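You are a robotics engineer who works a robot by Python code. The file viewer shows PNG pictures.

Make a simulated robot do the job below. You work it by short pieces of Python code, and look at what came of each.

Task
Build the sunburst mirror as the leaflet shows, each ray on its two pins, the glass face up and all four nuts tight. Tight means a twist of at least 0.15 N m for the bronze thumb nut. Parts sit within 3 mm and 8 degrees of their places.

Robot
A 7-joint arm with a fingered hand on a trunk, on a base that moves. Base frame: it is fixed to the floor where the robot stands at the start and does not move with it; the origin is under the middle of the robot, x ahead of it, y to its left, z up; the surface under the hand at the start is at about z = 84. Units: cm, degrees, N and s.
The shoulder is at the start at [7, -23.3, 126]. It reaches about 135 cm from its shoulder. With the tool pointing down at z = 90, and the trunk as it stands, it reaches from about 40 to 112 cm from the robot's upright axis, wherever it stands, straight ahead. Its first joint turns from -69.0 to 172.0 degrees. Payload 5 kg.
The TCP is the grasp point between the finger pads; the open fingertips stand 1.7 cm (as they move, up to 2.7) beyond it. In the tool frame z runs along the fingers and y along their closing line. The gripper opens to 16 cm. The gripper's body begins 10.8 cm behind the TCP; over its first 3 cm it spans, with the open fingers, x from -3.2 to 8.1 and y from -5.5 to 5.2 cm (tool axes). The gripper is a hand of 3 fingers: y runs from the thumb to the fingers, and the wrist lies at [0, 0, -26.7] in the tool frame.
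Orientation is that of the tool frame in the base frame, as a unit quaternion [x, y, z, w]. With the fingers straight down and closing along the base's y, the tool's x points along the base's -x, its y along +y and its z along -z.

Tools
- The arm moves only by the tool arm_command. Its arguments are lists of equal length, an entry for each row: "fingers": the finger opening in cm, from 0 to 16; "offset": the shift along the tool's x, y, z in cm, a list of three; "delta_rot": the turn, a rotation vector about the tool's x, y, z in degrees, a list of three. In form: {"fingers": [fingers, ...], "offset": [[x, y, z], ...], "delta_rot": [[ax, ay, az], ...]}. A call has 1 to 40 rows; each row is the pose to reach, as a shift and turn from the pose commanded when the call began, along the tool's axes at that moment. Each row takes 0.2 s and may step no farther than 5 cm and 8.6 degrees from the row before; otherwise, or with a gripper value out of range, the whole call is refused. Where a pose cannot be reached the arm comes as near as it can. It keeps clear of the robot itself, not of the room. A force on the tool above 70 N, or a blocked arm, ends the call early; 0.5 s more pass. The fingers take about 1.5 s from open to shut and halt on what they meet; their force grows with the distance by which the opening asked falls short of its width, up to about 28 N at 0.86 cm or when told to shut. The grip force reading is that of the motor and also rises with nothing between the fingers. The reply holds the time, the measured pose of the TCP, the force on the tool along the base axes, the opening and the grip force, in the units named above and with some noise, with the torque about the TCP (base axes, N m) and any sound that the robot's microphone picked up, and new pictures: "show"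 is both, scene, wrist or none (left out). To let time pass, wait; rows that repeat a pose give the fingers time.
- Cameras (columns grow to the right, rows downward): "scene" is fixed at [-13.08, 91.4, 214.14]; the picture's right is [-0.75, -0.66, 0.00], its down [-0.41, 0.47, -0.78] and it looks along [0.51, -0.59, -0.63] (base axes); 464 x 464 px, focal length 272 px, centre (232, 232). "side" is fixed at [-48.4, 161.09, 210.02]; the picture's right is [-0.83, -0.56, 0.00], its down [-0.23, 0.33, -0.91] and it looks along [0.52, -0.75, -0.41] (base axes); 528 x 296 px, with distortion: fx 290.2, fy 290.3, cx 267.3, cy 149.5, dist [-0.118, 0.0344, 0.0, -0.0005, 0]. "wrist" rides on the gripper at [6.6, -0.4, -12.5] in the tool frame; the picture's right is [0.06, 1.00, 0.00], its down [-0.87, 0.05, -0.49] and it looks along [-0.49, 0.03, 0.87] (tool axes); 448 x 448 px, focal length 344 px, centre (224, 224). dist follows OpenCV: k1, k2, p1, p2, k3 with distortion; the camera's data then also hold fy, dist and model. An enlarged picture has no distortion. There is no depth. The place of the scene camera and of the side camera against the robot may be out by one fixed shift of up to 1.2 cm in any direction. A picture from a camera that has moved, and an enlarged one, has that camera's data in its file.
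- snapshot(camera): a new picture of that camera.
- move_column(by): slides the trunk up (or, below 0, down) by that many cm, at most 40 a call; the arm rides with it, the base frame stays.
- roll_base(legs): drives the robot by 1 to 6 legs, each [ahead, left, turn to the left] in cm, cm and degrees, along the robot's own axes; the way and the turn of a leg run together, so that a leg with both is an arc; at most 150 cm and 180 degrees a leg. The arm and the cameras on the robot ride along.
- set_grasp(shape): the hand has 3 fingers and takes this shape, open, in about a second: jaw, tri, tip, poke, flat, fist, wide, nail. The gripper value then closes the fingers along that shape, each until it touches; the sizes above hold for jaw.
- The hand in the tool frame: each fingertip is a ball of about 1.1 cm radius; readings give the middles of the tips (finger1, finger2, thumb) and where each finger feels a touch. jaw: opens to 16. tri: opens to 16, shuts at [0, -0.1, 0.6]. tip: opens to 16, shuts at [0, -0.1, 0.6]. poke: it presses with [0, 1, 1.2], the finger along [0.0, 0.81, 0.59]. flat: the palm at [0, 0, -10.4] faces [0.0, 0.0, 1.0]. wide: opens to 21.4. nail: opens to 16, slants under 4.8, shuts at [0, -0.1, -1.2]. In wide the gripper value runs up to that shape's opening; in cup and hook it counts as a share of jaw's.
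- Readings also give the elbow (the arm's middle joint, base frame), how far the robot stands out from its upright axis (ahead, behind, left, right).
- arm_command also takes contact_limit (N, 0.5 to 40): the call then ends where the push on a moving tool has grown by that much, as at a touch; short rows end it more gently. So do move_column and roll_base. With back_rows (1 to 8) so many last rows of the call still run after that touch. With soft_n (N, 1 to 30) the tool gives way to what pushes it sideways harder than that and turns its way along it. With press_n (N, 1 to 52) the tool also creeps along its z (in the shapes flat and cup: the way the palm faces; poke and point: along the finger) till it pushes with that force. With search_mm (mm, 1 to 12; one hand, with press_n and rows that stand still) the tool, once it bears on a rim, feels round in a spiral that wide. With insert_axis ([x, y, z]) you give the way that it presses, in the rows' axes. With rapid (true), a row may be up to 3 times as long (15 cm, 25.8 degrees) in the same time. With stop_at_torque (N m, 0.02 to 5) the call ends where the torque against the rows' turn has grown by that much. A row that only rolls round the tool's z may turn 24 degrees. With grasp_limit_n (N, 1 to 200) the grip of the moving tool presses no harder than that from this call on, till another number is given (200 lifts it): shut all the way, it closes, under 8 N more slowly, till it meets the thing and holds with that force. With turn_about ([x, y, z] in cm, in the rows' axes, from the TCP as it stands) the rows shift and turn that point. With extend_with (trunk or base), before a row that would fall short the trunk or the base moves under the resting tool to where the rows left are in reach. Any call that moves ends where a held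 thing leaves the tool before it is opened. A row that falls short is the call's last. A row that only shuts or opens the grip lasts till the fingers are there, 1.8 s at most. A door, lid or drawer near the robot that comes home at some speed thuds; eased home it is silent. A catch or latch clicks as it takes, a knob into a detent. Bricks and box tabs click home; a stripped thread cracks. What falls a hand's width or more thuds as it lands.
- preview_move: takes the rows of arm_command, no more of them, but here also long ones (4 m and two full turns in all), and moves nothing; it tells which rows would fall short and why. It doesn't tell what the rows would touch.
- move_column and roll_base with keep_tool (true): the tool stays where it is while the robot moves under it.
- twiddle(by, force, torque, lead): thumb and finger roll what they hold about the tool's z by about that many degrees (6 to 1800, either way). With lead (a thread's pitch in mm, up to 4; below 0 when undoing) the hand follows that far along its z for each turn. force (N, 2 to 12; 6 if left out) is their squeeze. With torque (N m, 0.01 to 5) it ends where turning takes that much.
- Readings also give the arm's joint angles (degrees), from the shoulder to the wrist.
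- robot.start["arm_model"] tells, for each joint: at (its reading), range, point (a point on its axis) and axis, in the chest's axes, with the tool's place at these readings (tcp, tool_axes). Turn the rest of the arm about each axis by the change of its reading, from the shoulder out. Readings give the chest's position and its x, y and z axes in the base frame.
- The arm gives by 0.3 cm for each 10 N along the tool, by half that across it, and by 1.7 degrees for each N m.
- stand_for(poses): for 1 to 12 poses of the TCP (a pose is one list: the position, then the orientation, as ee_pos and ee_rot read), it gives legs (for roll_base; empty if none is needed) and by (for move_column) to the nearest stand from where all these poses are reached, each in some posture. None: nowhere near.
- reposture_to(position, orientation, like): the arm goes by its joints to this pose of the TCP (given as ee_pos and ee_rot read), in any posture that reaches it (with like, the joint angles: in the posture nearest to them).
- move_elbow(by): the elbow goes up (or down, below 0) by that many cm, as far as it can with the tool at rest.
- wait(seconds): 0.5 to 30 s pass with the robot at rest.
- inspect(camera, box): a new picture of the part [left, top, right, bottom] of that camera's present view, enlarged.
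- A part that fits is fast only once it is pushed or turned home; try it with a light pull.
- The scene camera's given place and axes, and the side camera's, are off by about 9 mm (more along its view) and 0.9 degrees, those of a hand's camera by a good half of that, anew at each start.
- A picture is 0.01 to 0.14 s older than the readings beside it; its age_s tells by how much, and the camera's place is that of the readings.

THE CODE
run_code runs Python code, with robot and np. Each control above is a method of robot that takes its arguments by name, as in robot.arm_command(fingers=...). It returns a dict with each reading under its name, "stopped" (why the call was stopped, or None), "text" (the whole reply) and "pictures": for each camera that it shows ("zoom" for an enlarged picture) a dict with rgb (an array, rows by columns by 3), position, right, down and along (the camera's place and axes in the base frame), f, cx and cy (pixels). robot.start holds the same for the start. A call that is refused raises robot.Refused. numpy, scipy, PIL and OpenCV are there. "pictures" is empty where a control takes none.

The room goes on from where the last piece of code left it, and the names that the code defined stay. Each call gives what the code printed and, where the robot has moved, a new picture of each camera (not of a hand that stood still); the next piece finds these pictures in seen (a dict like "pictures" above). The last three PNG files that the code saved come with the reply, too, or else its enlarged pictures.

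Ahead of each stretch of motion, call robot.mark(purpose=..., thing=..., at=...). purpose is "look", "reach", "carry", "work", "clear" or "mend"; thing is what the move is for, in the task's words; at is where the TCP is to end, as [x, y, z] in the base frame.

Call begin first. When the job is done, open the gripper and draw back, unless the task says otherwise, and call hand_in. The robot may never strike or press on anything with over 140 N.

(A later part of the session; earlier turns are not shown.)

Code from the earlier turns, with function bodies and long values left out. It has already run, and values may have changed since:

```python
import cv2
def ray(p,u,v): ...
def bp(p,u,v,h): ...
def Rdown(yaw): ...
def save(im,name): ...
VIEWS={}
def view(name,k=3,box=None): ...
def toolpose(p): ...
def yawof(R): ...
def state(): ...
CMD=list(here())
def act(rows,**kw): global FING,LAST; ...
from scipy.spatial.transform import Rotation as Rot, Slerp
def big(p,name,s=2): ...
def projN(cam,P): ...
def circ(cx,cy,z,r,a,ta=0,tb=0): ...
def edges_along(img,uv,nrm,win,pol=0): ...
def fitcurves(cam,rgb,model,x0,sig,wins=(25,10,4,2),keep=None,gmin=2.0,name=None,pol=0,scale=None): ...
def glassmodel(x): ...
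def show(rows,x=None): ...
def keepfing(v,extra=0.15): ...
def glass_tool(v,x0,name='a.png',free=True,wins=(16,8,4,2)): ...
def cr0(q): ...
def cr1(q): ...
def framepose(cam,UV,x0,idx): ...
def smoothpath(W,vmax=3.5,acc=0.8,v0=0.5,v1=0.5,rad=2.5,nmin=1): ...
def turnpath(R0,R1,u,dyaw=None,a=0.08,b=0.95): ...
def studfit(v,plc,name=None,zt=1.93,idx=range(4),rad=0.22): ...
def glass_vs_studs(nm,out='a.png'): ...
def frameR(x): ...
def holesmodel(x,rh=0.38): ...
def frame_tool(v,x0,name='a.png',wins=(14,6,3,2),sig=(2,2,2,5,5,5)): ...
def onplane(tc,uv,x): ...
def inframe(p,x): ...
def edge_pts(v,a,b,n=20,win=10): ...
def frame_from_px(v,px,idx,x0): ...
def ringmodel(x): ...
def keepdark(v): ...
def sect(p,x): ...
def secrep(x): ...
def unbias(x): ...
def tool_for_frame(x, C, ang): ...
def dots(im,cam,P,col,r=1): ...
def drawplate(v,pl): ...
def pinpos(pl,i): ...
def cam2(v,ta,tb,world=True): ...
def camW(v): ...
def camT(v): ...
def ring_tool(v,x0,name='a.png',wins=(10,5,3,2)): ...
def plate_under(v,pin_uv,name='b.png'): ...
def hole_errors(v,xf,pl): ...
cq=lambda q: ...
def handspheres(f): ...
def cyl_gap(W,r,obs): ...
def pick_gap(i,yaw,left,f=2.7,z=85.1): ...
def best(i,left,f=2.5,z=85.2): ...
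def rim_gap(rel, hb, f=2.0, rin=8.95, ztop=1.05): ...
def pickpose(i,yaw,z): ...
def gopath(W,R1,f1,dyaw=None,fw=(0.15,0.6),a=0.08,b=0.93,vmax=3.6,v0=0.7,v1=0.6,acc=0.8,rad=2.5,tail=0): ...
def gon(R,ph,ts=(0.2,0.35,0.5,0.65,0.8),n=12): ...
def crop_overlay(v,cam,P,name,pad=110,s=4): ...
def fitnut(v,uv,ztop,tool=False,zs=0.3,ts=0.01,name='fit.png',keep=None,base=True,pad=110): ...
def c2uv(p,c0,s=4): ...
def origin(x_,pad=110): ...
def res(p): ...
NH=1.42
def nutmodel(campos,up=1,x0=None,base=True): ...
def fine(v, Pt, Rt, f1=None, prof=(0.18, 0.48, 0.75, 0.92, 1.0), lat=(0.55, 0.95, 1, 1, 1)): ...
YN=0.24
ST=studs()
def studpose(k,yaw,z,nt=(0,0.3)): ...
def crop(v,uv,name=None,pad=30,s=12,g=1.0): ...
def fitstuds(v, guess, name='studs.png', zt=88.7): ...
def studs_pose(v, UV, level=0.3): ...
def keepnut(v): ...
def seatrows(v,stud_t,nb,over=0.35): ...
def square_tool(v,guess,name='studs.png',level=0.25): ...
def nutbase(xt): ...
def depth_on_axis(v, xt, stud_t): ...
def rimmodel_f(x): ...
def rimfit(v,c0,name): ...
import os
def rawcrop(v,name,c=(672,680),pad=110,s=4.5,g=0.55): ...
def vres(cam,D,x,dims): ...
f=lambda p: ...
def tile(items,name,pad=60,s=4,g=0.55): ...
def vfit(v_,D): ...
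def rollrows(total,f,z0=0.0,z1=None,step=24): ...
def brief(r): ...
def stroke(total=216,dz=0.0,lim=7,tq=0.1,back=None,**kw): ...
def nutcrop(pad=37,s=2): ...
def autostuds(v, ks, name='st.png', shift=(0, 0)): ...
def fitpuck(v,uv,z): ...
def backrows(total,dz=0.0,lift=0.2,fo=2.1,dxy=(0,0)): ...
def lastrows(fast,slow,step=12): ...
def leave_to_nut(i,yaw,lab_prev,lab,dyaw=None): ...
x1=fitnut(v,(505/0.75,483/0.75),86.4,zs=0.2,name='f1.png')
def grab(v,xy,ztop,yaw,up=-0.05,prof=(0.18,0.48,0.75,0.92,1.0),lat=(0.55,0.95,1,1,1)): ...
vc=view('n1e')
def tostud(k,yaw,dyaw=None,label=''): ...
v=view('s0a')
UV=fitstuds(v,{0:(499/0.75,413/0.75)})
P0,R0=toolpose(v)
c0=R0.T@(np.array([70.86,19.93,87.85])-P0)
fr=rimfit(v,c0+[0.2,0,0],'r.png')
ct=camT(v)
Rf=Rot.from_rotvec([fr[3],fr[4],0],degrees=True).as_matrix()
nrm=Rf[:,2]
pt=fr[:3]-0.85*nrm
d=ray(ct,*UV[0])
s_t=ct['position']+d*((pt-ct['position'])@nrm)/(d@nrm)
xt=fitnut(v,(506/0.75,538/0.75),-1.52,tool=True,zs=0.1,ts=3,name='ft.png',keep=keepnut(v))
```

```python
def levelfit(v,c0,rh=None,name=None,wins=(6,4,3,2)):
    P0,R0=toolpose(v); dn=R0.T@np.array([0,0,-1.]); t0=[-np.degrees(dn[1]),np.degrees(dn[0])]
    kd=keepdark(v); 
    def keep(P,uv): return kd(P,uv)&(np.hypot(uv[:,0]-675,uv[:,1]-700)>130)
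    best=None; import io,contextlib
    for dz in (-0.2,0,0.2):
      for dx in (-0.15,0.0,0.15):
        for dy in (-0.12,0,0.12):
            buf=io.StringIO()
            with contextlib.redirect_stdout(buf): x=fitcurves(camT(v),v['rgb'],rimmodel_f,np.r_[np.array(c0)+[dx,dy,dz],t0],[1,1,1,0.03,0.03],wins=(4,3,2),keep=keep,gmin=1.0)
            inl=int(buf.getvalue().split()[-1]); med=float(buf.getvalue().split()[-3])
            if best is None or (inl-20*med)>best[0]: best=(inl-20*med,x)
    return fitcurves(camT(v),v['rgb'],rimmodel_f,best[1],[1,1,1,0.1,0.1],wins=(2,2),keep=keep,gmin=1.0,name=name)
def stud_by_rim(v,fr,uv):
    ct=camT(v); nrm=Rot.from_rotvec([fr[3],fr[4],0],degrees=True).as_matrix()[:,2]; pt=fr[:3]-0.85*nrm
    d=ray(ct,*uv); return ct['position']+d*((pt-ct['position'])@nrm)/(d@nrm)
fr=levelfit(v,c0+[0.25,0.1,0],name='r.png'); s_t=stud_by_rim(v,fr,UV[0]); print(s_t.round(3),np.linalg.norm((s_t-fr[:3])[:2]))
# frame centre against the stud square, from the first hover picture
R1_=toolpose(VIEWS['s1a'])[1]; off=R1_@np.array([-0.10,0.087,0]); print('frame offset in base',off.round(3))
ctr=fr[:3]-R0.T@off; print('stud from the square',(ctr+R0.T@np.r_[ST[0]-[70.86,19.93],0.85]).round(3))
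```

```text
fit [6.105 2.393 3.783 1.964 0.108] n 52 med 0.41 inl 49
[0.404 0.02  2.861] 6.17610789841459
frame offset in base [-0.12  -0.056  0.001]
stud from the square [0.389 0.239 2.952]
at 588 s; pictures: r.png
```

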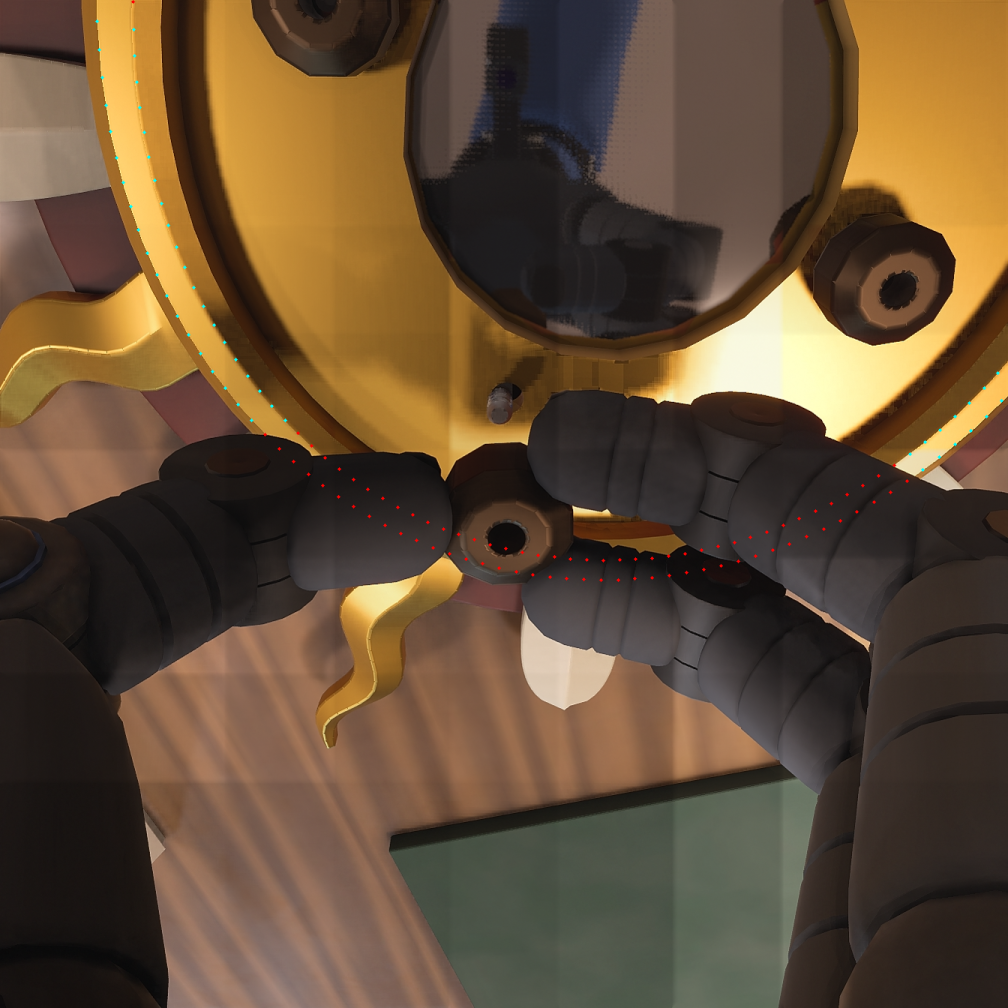

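```python
va_=VIEWS['s3a']
Sa,_=autostuds(va_,[3,0,2],name='tmp.png'); os.remove('tmp.png')
def holemodel(rh,ph):
    def m(x):
        p,q,_=gon(x[5],x[6],ts=(0.2,0.4,0.6,0.8),n=24); Rf=Rot.from_rotvec([x[3],x[4],0],degrees=True).as_matrix()
        return np.c_[p,np.zeros(len(p))]@Rf.T+x[:3],np.c_[q,np.zeros(len(q))]@Rf.T+x[:3]
    return m
def ov(v_,P,box,s=2):
    im=v_['rgb'][box[1]:box[3],box[0]:box[2]]; im=cv2.resize(im,None,fx=s,fy=s,interpolation=cv2.INTER_CUBIC)
    for u_,w_ in projN(camT(v_),P):
        if abs(u_)<4000 and abs(w_)<4000: cv2.circle(im,(int((u_-box[0]+.5)*s),int((w_-box[1]+.5)*s)),2,(0,80,255),-1)
    return im
fa_=np.r_[Sa.mean(0)+toolpose(va_)[1].T@off+[0,0,0.85],0,0]; print(fa_.round(3))
save(np.hstack([ov(va_,rimmodel_f(fa_)[0],(1080,380,1344,700)),ov(v,rimmodel_f(fr)[0],(1080,380,1344,700))]),'cmpR.png')
save(np.hstack([ov(va_,rimmodel_f(fa_)[0],(90,0,380,420)),ov(v,rimmodel_f(fr)[0],(90,0,380,420))]),'cmpL.png')
```

```text
fit [75.918 17.086  0.197] n 36 med 0.09 inl 36
fit [73.446 25.239  0.204] n 36 med 0.39 inl 33
fit [67.776 14.604  0.198] n 18 med 0.13 inl 16
square [70.602 19.911 88.766 -0.013  0.068  0.032] res [ 0.   0.2 -0.1 -0.1  0.1 -0.1]
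[6.026 2.081 4.028 0.    0.   ]
at 588 s; pictures: cmpR.png, cmpL.png
```

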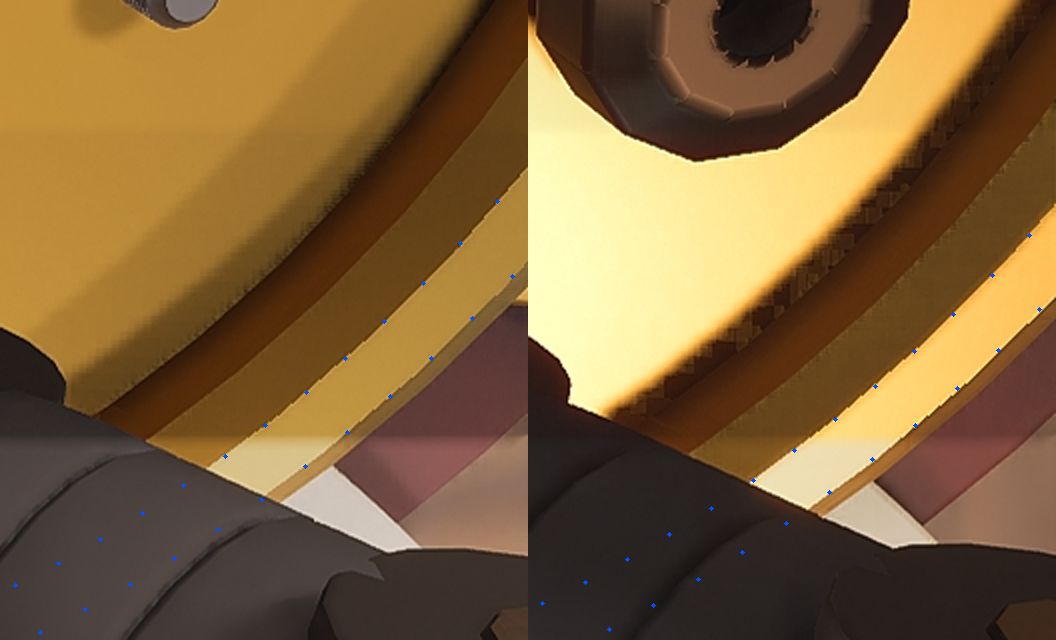

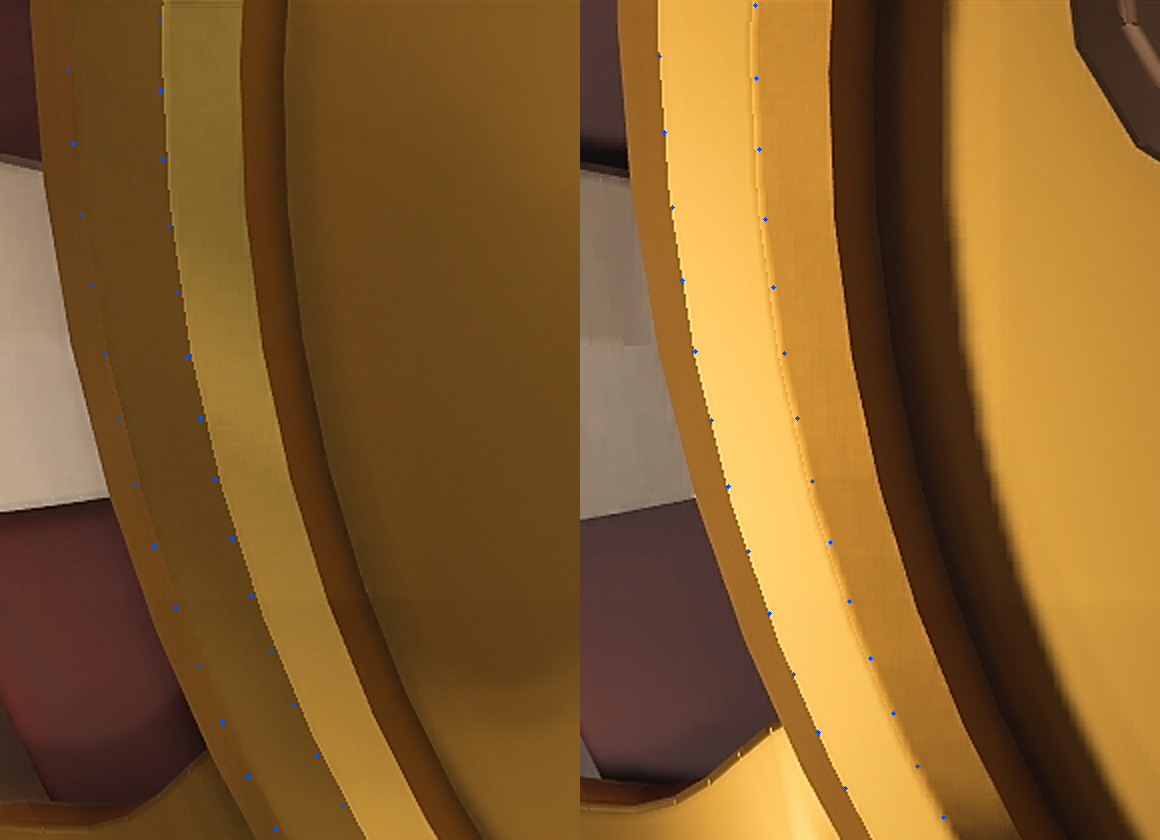

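```python
def holepts(x,rh,h=0.0):
    Rf=Rot.from_rotvec([x[3],x[4],0],degrees=True).as_matrix(); a=np.radians(np.arange(0,360,3.))
    return np.c_[rh*np.cos(a),rh*np.sin(a),h+0*a]@Rf.T+x[:3],np.c_[rh*np.cos(a+.004),rh*np.sin(a+.004),h+0*a]@Rf.T+x[:3]
rh=fitcurves(camT(va_),va_['rgb'],lambda y:holepts(fa_,y[0]),[4.47],[1],wins=(6,4,3),name=None)[0]
def both(x):
    A=rimmodel_f(x); B=holepts(x,rh); return np.vstack([A[0],B[0]]),np.vstack([A[1],B[1]])
def keep2(v):
    kd=keepdark(v)
    def k(P,uv):
        ok=np.hypot(uv[:,0]-675,uv[:,1]-700)>130; n=len(rimmodel_f(np.zeros(5))[0]); m=kd(P,uv); m[n:]=uv[n:,1]<500; return ok&m
    return k
xa=fitcurves(camT(va_),va_['rgb'],both,fa_,[1,1,1,3,3],wins=(5,4,3),keep=keep2(va_),gmin=1.0)
xb=fitcurves(camT(v),v['rgb'],both,[6.05,2.2,3.88,0,0],[1,1,1,3,3],wins=(6,4,3),keep=keep2(v),gmin=1.0,name='r.png')
s_t=stud_by_rim(v,xb,UV[0]); print(s_t.round(3)); print('from the square',(xb[:3]-R0.T@off+R0.T@np.r_[ST[0]-[70.86,19.93],0.85]).round(3))
```

```text
fit [4.478] n 82 med 1.35 inl 31
fit [6.031 2.119 4.018 0.05  0.686] n 136 med 0.58 inl 92
fit [ 6.008  2.213  3.858 -0.375  1.137] n 135 med 0.73 inl 80
[0.287 0.025 3.136]
from the square [0.291 0.059 3.028]
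at 588 s; pictures: r.png
```

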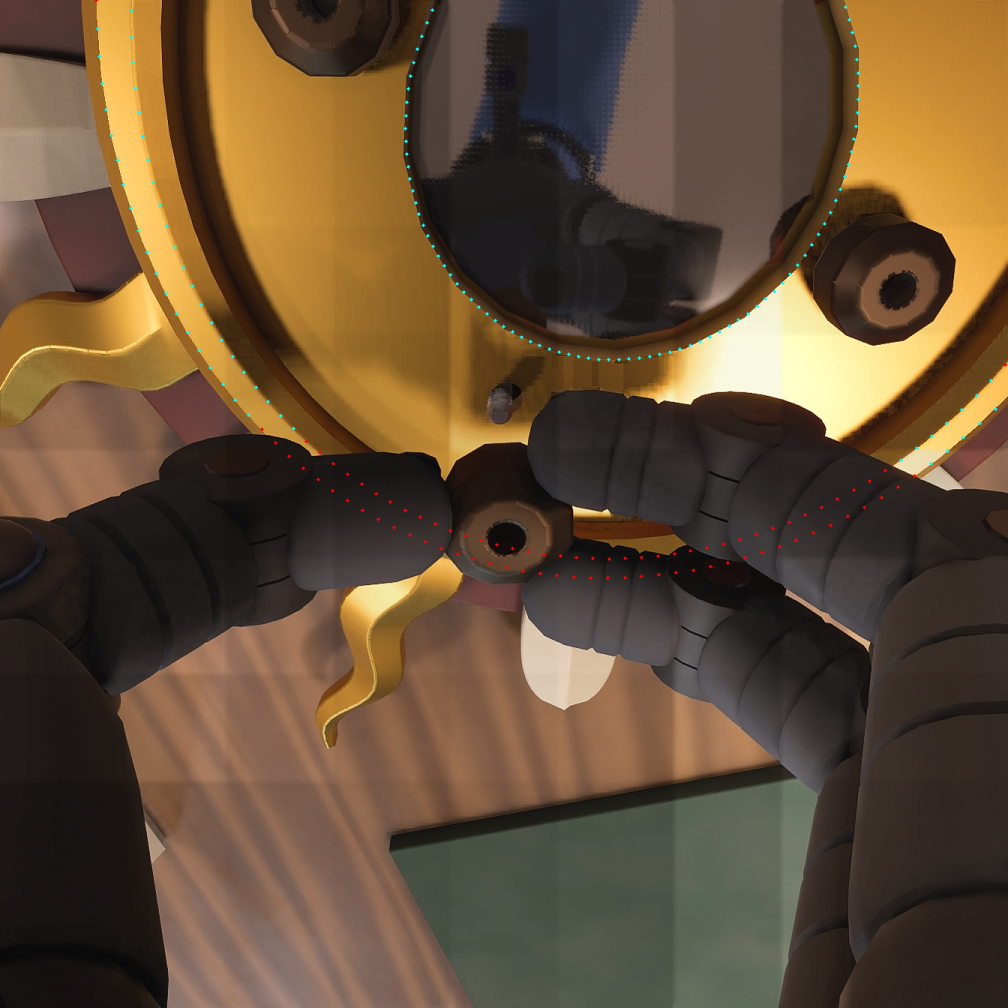

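```python
rows=seatrows(v,[0.305,0.03,3.07],[0.10,0.2,-0.2],over=0.36); print(rows['offset'][-1])
r=act(rows,contact_limit=3); brief(r)
v2=view('s0b'); big(v2,'s0b.png',0.6)
x2_=fitcurves(camT(v2),v2['rgb'],both,xb-np.r_[rows['offset'][-1],0,0]+[0,0,0.1,0,0],[1,1,1,1,1],wins=(8,5,4,3),keep=keep2(v2),gmin=1.0,name='r.png')
print('stud',(np.array([0.305,0.03,3.07])+x2_[:3]-xb[:3]).round(3))
xt=fitnut(v2,(506/0.75,538/0.75),-1.58,tool=True,zs=0.1,ts=3,name='ft.png',keep=keepnut(v2)); print(nutbase(xt).round(3))
```

```text
[0.206, -0.169, 3.62]
t 590.4 stop None F [-0.1, -0.2, -0.1] T [-0.01, -0.01, -0.01] open 1.25 gf 6.7 z 88.36 j7 -0.5 touch [[0.94, 0.93, -1.27], [-0.97, 1.01, -1.1], [-0.03, -0.9, -1.3]] {}
fit [ 5.785  2.34   0.419 -0.848  0.338] n 114 med 0.56 inl 85
stud [ 0.082  0.157 -0.37 ]
fit [-0.012  0.204 -1.632  8.295  0.135  0.852] n 84 med 0.34 inl 61
[ 0.009  0.2   -0.212]
at 590 s; pictures: scene, wrist, side, s0b.png, r.png, ft.png
```

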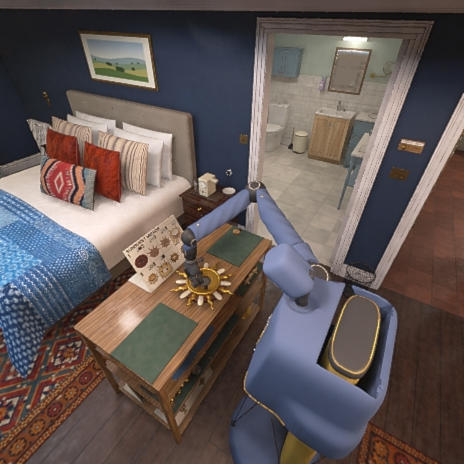

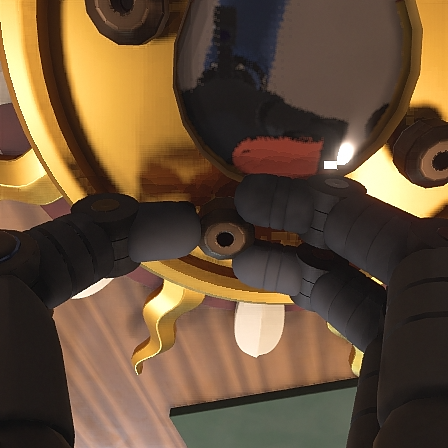

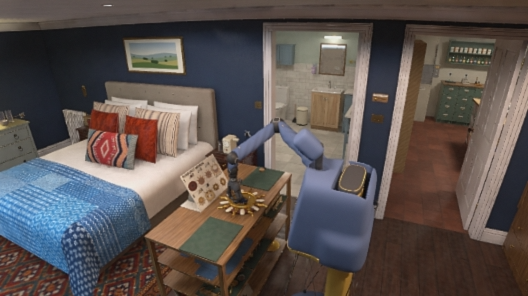

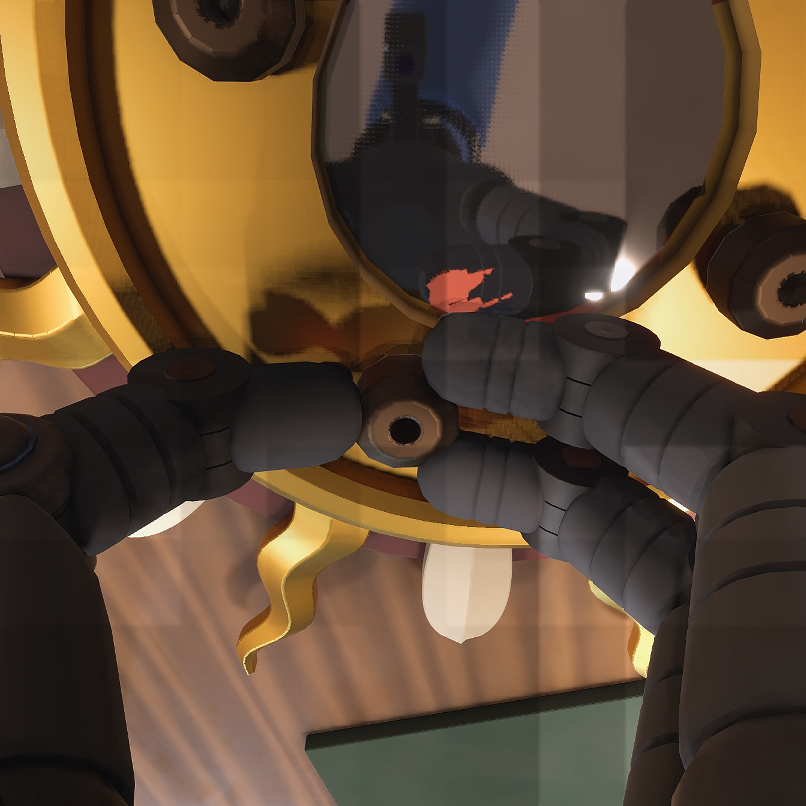

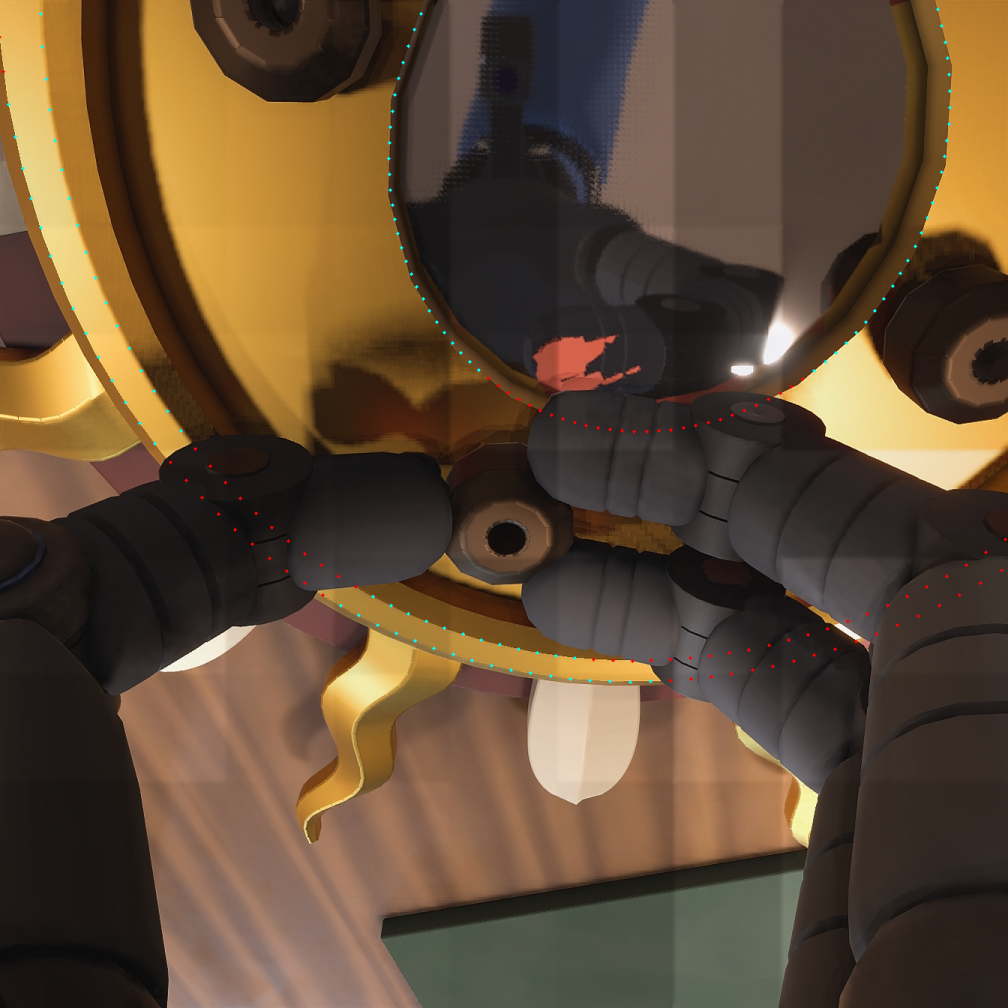

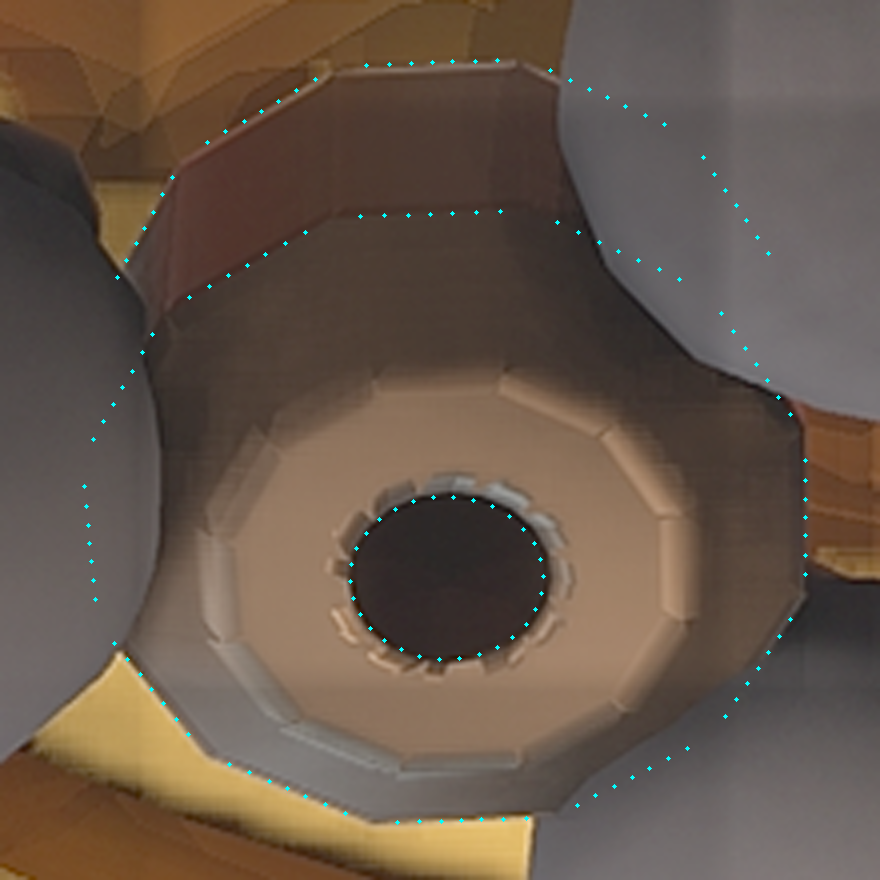

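```python
robot.mark(purpose='work',thing='bronze thumb nut (third)',at=[73.7,25.2,88.6])
n=4
r=act(dict(fingers=[0.0]*n,offset=[[0,0,0]]*n,delta_rot=[[0,0,5.0*(i+1)] for i in range(n)]),press_n=3,turn_about=[0,0.19,0]); brief(r)
v3=view('s0c')
def framefit(v_,k,name='r.png',zf=0.45,shift=(0.12,0.18)):
    P0,R0=toolpose(v_); c=np.array([shift[0],shift[1],zf])+R0.T@(np.r_[[70.86,19.93]-ST[k],0]+off)
    x=fitcurves(camT(v_),v_['rgb'],both,np.r_[c,0,0],[1,1,1,0.7,0.7],wins=(9,6,4,3),keep=keep2(v_),gmin=1.0,name=name)
    s=x[:3]-R0.T@(np.r_[[70.86,19.93]-ST[k],0]+off); print('stud foot in tool',s.round(3)); return s
s=framefit(v3,0,zf=0.3)
xt=fitnut(v3,(506/0.75,538/0.75),-1.58,tool=True,zs=0.1,ts=3,name='ft.png',keep=keepnut(v3)); print(nutbase(xt).round(3))
```

```text
t 591.6 stop None F [2.2, -2.4, 3.4] T [-0.02, 0.05, 0.01] open 1.21 gf 6.7 z 88.14 j7 18.9 touch [[0.92, 0.9, -1.23], [-0.89, 0.96, -1.13], [0.04, -0.97, -1.29]] {}
fit [ 6.191  0.339  0.191 -0.637  0.576] n 98 med 0.46 inl 69
stud foot in tool [0.086 0.252 0.217]
fit [ 0.013  0.184 -1.661 35.128 -1.929  0.661] n 82 med 0.45 inl 62
[ 0.029  0.232 -0.242]
at 592 s; pictures: scene, wrist, side, r.png, ft.png
```

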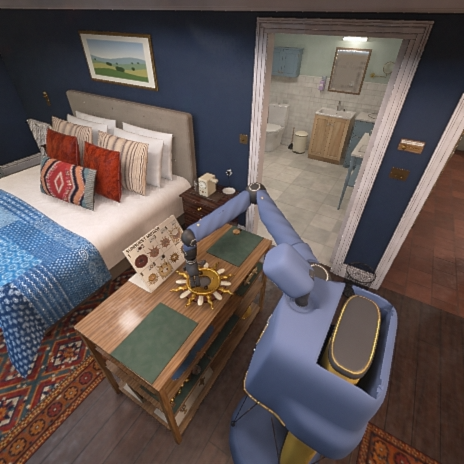

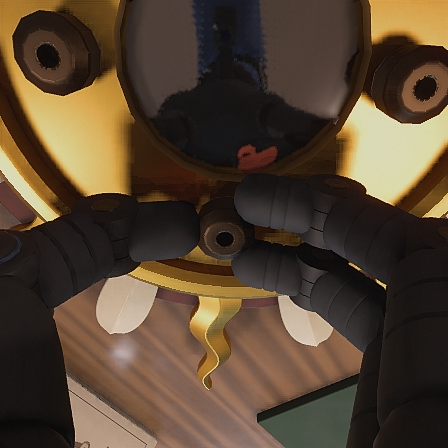

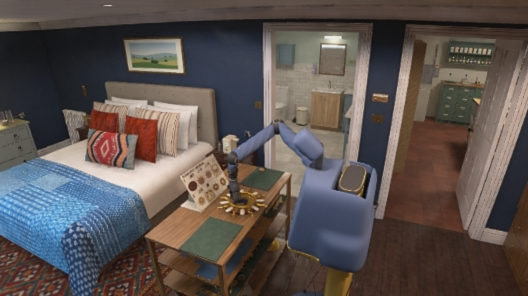

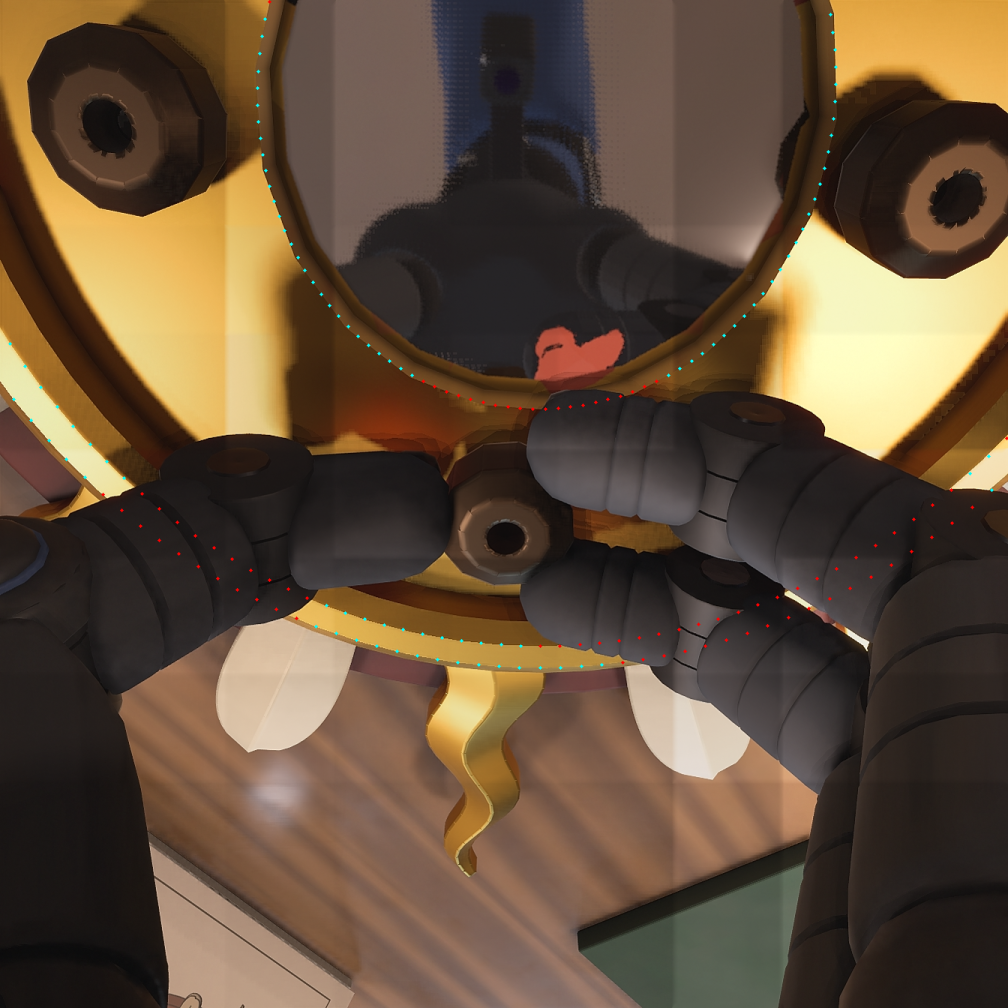

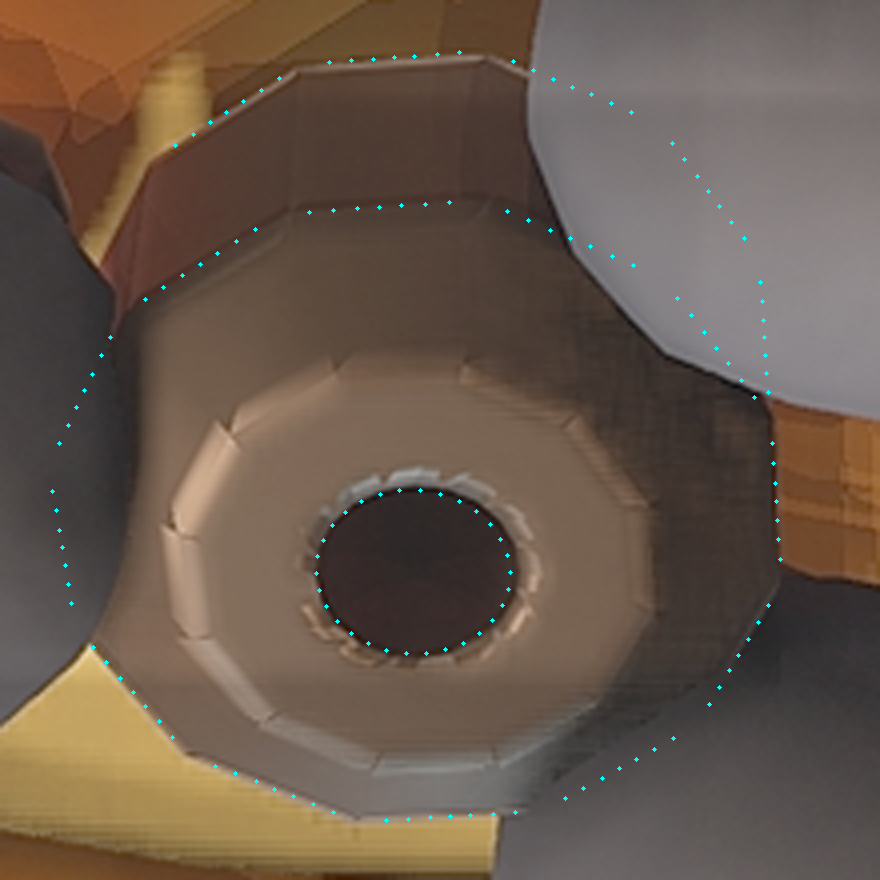

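```python
ims=[]
r=stroke(324,dz=-0.6,back=181,dxy=(0,0.2),lift=0.12,lim=6); ims.append(nutcrop())
for dz in (0.04,0.04):
    if r['stopped']: break
    r=stroke(324,dz=dz,lift=0.12,lim=6); ims.append(nutcrop())
save(np.hstack(ims),'seq.png'); print(r['joint angles'])
```

```text
t 596.1 stop None F [2.2, -2.4, 1.9] T [0.04, 0.01, -0.03] open 1.22 gf 4.6 z 88.73 j7 -159.4 touch [None, [-0.81, 0.64, -0.44], [0.01, -1.2, -0.87]] {}
t 599.7 stop None F [3.6, 1.5, 1.8] T [0.01, -0.01, -0.01] open 1.1 gf 5.5 z 88.7 j7 161.0 touch [[0.87, 0.77, -0.32], [-0.88, 0.83, -0.17], [0.12, -1.13, -0.75]] {}
t 605.6 stop None F [0.7, 2.3, 1.5] T [0.02, -0.01, -0.01] open 1.1 gf 5.7 z 88.67 j7 -158.5 touch [[0.97, 0.8, -0.32], [-0.88, 0.72, -0.2], [-0.01, -1.09, -0.95]] {}
t 609.1 stop None F [-2.0, 1.1, -0.4] T [-0.02, 0.0, 0.02] open 1.17 gf 6.6 z 88.69 j7 160.9 touch [[0.93, 0.78, -0.26], [-0.87, 0.79, -0.19], [0.03, -1.16, -0.78]] {}
t 614.8 stop None F [1.8, 0.0, 0.2] T [0.02, -0.02, 0.02] open 1.09 gf 3.9 z 88.51 j7 -158.9 touch [[0.84, 0.81, -0.27], [-0.86, 0.64, -0.44], [0.03, -1.21, -0.93]] {}
t 618.4 stop None F [1.5, 1.9, 1.7] T [-0.02, -0.02, 0.04] open 1.09 gf 6.1 z 88.55 j7 161.1 touch [[0.89, 0.8, -0.22], [-0.89, 0.65, -0.23], [0.42, -1.13, -0.33]] {}
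[101.1, 40.8, -106.4, 111.2, -78.7, 4.0, 161.1]
at 618 s; pictures: scene, wrist, side, seq.png
```

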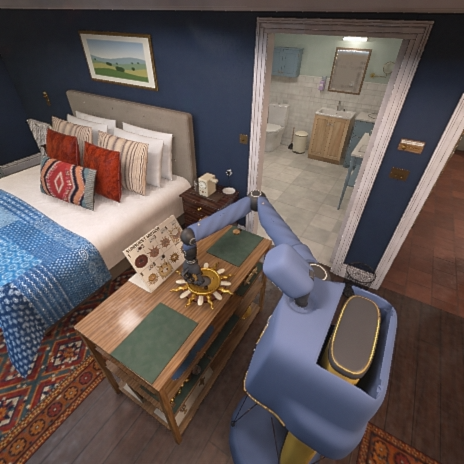

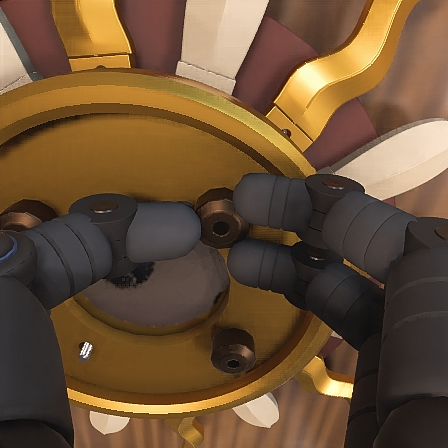

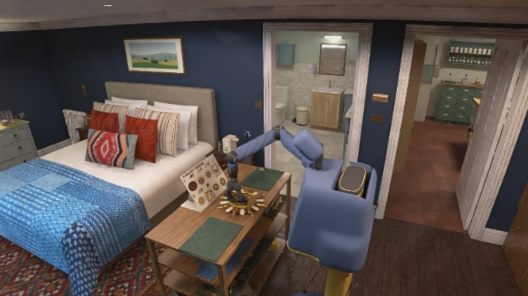

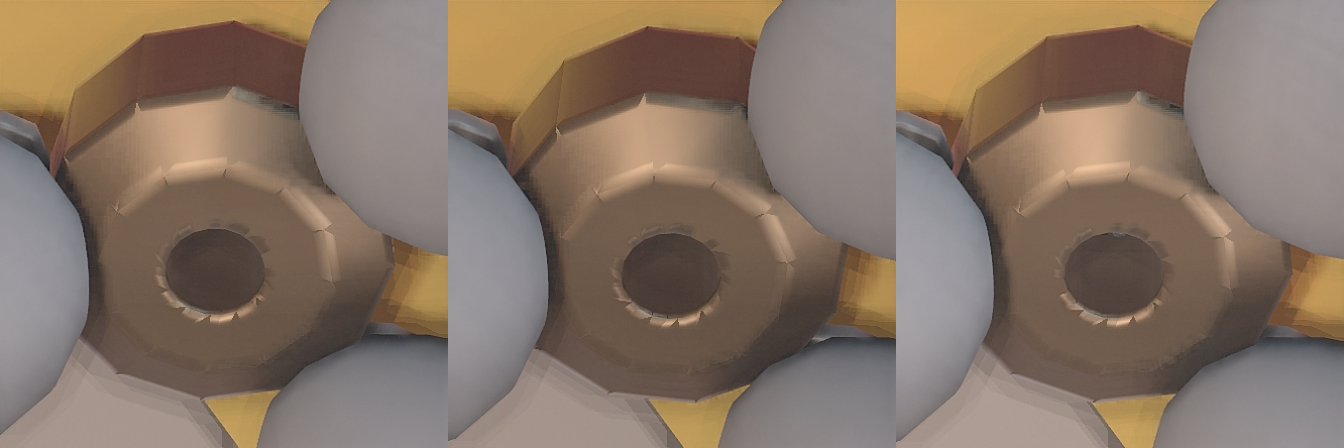

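```python
ims=[]
r=stroke(324,dz=0.0,lift=0.15,lim=6); ims.append(nutcrop())
if not r['stopped']:
    r=act(backrows(322,0.03,lift=0.15),grasp_limit_n=7); brief(r); ims.append(nutcrop())
    r=act(lastrows(140,48,step=6),stop_at_torque=0.07); brief(r); print(r['fingertips']); ims.append(nutcrop())
save(np.hstack(ims),'seq.png')
```

```text
t 624.3 stop None F [1.4, -0.7, 0.7] T [0.0, -0.02, -0.03] open 0.97 gf 5.3 z 88.6 j7 -158.7 touch [[0.89, 0.78, -0.21], [-0.93, 0.44, -0.18], [-0.14, -1.31, -0.7]] {}
t 627.8 stop None F [1.1, 2.3, 0.7] T [-0.03, 0.04, 0.02] open 1.01 gf 6.0 z 88.62 j7 160.7 touch [[0.88, 0.71, -0.13], [-0.89, 0.69, -0.02], [0.07, -1.25, -0.66]] {}
t 633.9 stop None F [1.5, -0.4, 0.7] T [0.01, 0.0, -0.01] open 1.0 gf 5.0 z 88.57 j7 -156.8 touch [[0.9, 0.74, -0.25], [-0.87, 0.46, -0.12], [0.0, -1.29, -0.77]] {}
t 637.2 stop None F [0.5, 7.0, 3.3] T [-0.08, -0.03, 0.08] open 0.92 gf 6.7 z 88.7 j7 28.1 touch [[0.94, 0.72, -0.13], [-0.9, 0.7, -0.09], [0.22, -1.24, -0.47]] {}
[[1.55, 1.34, -1.09], [-1.51, 1.44, -1.11], [-0.01, -2.03, -1.27]]
at 637 s; pictures: scene, wrist, side, seq.png
```

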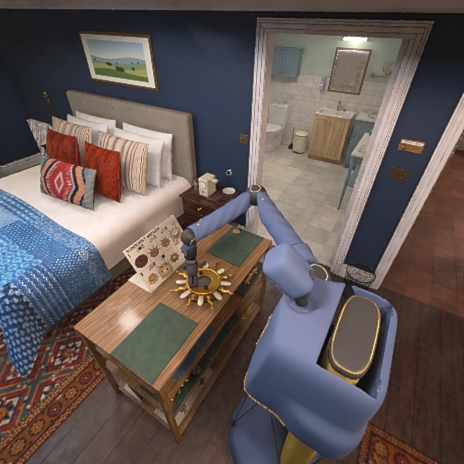

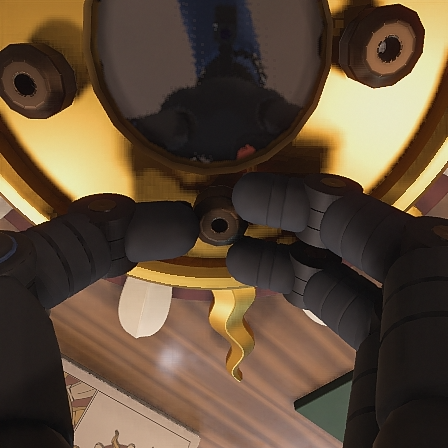

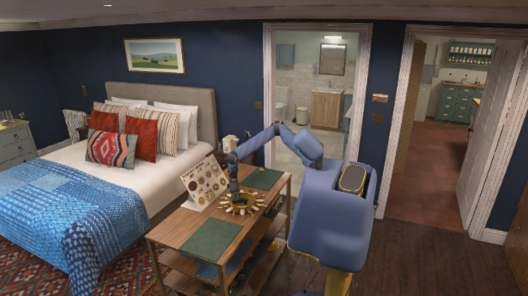

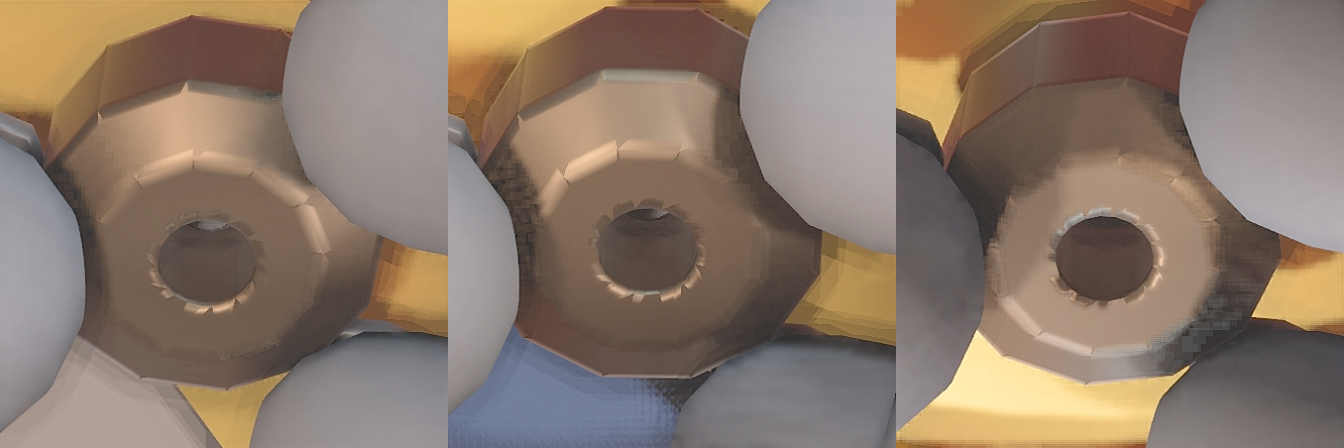

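```python
ims=[]
r=act(dict(fingers=[0.0]*2,offset=[[0,0,0.05],[0,0,0.1]],delta_rot=[[0,0,0]]*2),grasp_limit_n=20); brief(r); print(r['fingertips']); ims.append(nutcrop())
r=act(rollrows(14,0.0,step=1.4),stop_at_torque=0.19); brief(r); print(r['fingertips']); ims.append(nutcrop())
save(np.hstack(ims),'seq.png')
```

```text
t 637.7 stop None F [1.2, 6.5, 3.0] T [-0.08, -0.04, 0.07] open 0.91 gf 20.1 z 88.69 j7 28.1 touch [[0.85, 0.65, -0.16], [-0.86, 0.73, -0.09], [0.27, -1.19, -0.42]] {}
[[1.55, 1.34, -1.09], [-1.51, 1.44, -1.11], [-0.01, -2.03, -1.27]]
t 640.2 stop None F [-0.2, 7.6, 3.2] T [-0.12, -0.01, 0.15] open 0.87 gf 20.0 z 88.7 j7 42.4 touch [[0.93, 0.76, -0.06], [-0.88, 0.69, -0.13], [0.28, -1.19, -0.4]] {}
[[1.55, 1.34, -1.09], [-1.51, 1.44, -1.11], [-0.01, -2.03, -1.27]]
at 640 s; pictures: scene, wrist, side, seq.png
```

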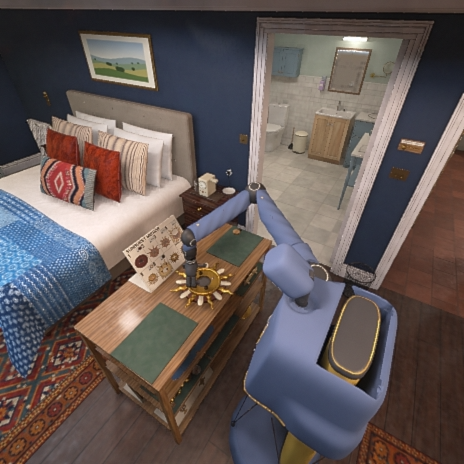

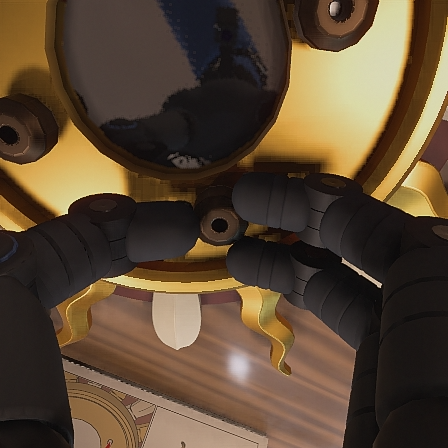

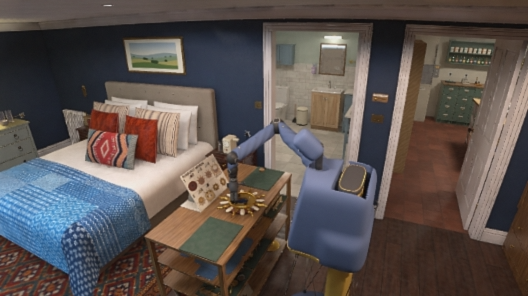

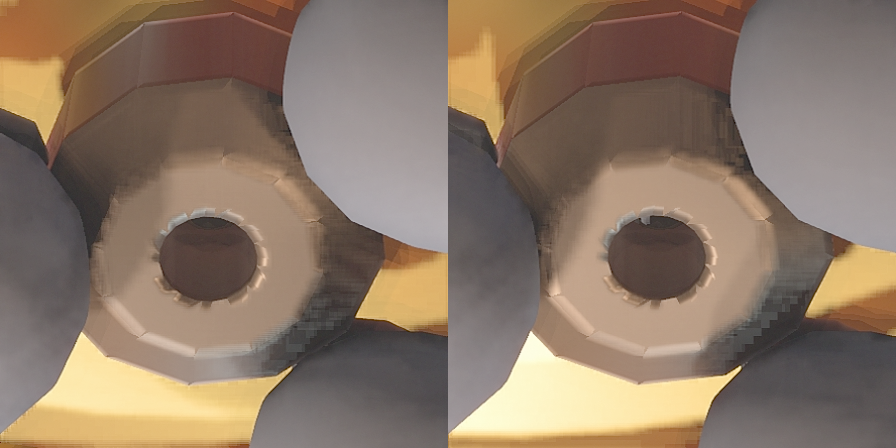

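```python
r=act(rollrows(8,0.0,step=1.15),stop_at_torque=0.14); brief(r); print(r['fingertips']); ims.append(nutcrop())
save(np.hstack(ims),'seq.png')
```

```text
t 642.2 stop None F [-1.4, 4.7, 3.3] T [-0.11, 0.0, 0.2] open 0.88 gf 20.0 z 88.71 j7 50.0 touch [[0.94, 0.67, -0.17], [-0.86, 0.69, -0.13], [0.16, -1.17, -0.44]] {}
[[1.55, 1.34, -1.09], [-1.51, 1.44, -1.11], [-0.01, -2.03, -1.27]]
at 642 s; pictures: scene, wrist, side, seq.png
```

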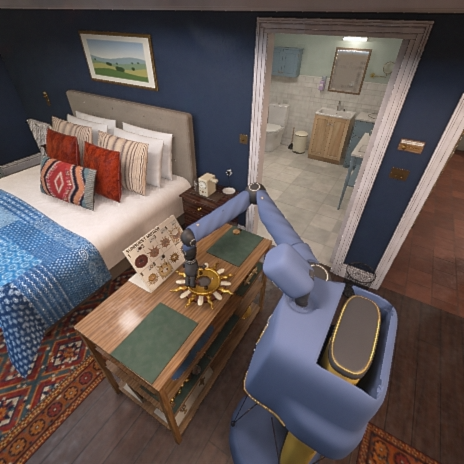

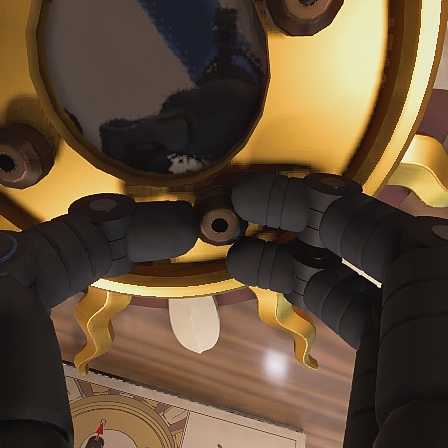

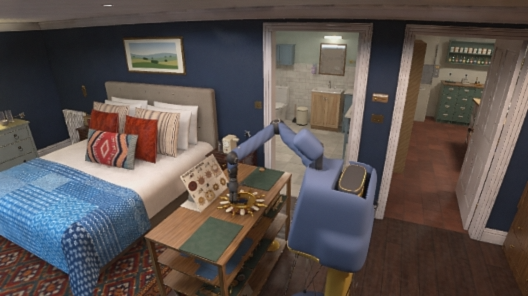

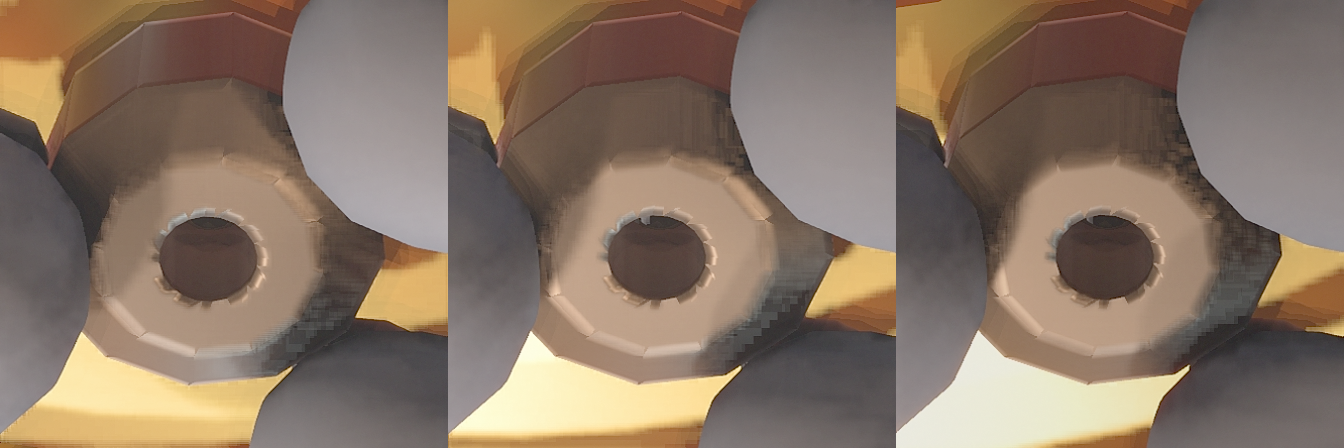

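```python
r=act(rollrows(7,0.0,step=1.2),stop_at_torque=0.1); brief(r); print(r['fingertips']); ims.append(nutcrop())
save(np.hstack(ims[-2:]),'seq.png')
v=view('s0z'); big(v,'s0z.png',0.6)
P0,R0=toolpose(v); xn=fitnut(v,(10/448*1344,164*3),89.45,zs=0.3,name='tmp.png',pad=140) if False else None
print(P0,yawof(R0))
```

```text
t 643.6 stop None F [-0.5, 5.6, 2.1] T [-0.17, 0.02, 0.31] open 0.9 gf 19.8 z 88.71 j7 57.0 touch [[0.96, 0.72, -0.03], [-0.85, 0.74, -0.15], [0.18, -1.22, -0.4]] {}
[[1.55, 1.34, -1.09], [-1.51, 1.44, -1.11], [-0.01, -2.03, -1.27]]
[73.959 25.216 88.592] 24.25419502221522
at 644 s; pictures: scene, wrist, side, seq.png, s0z.png
```

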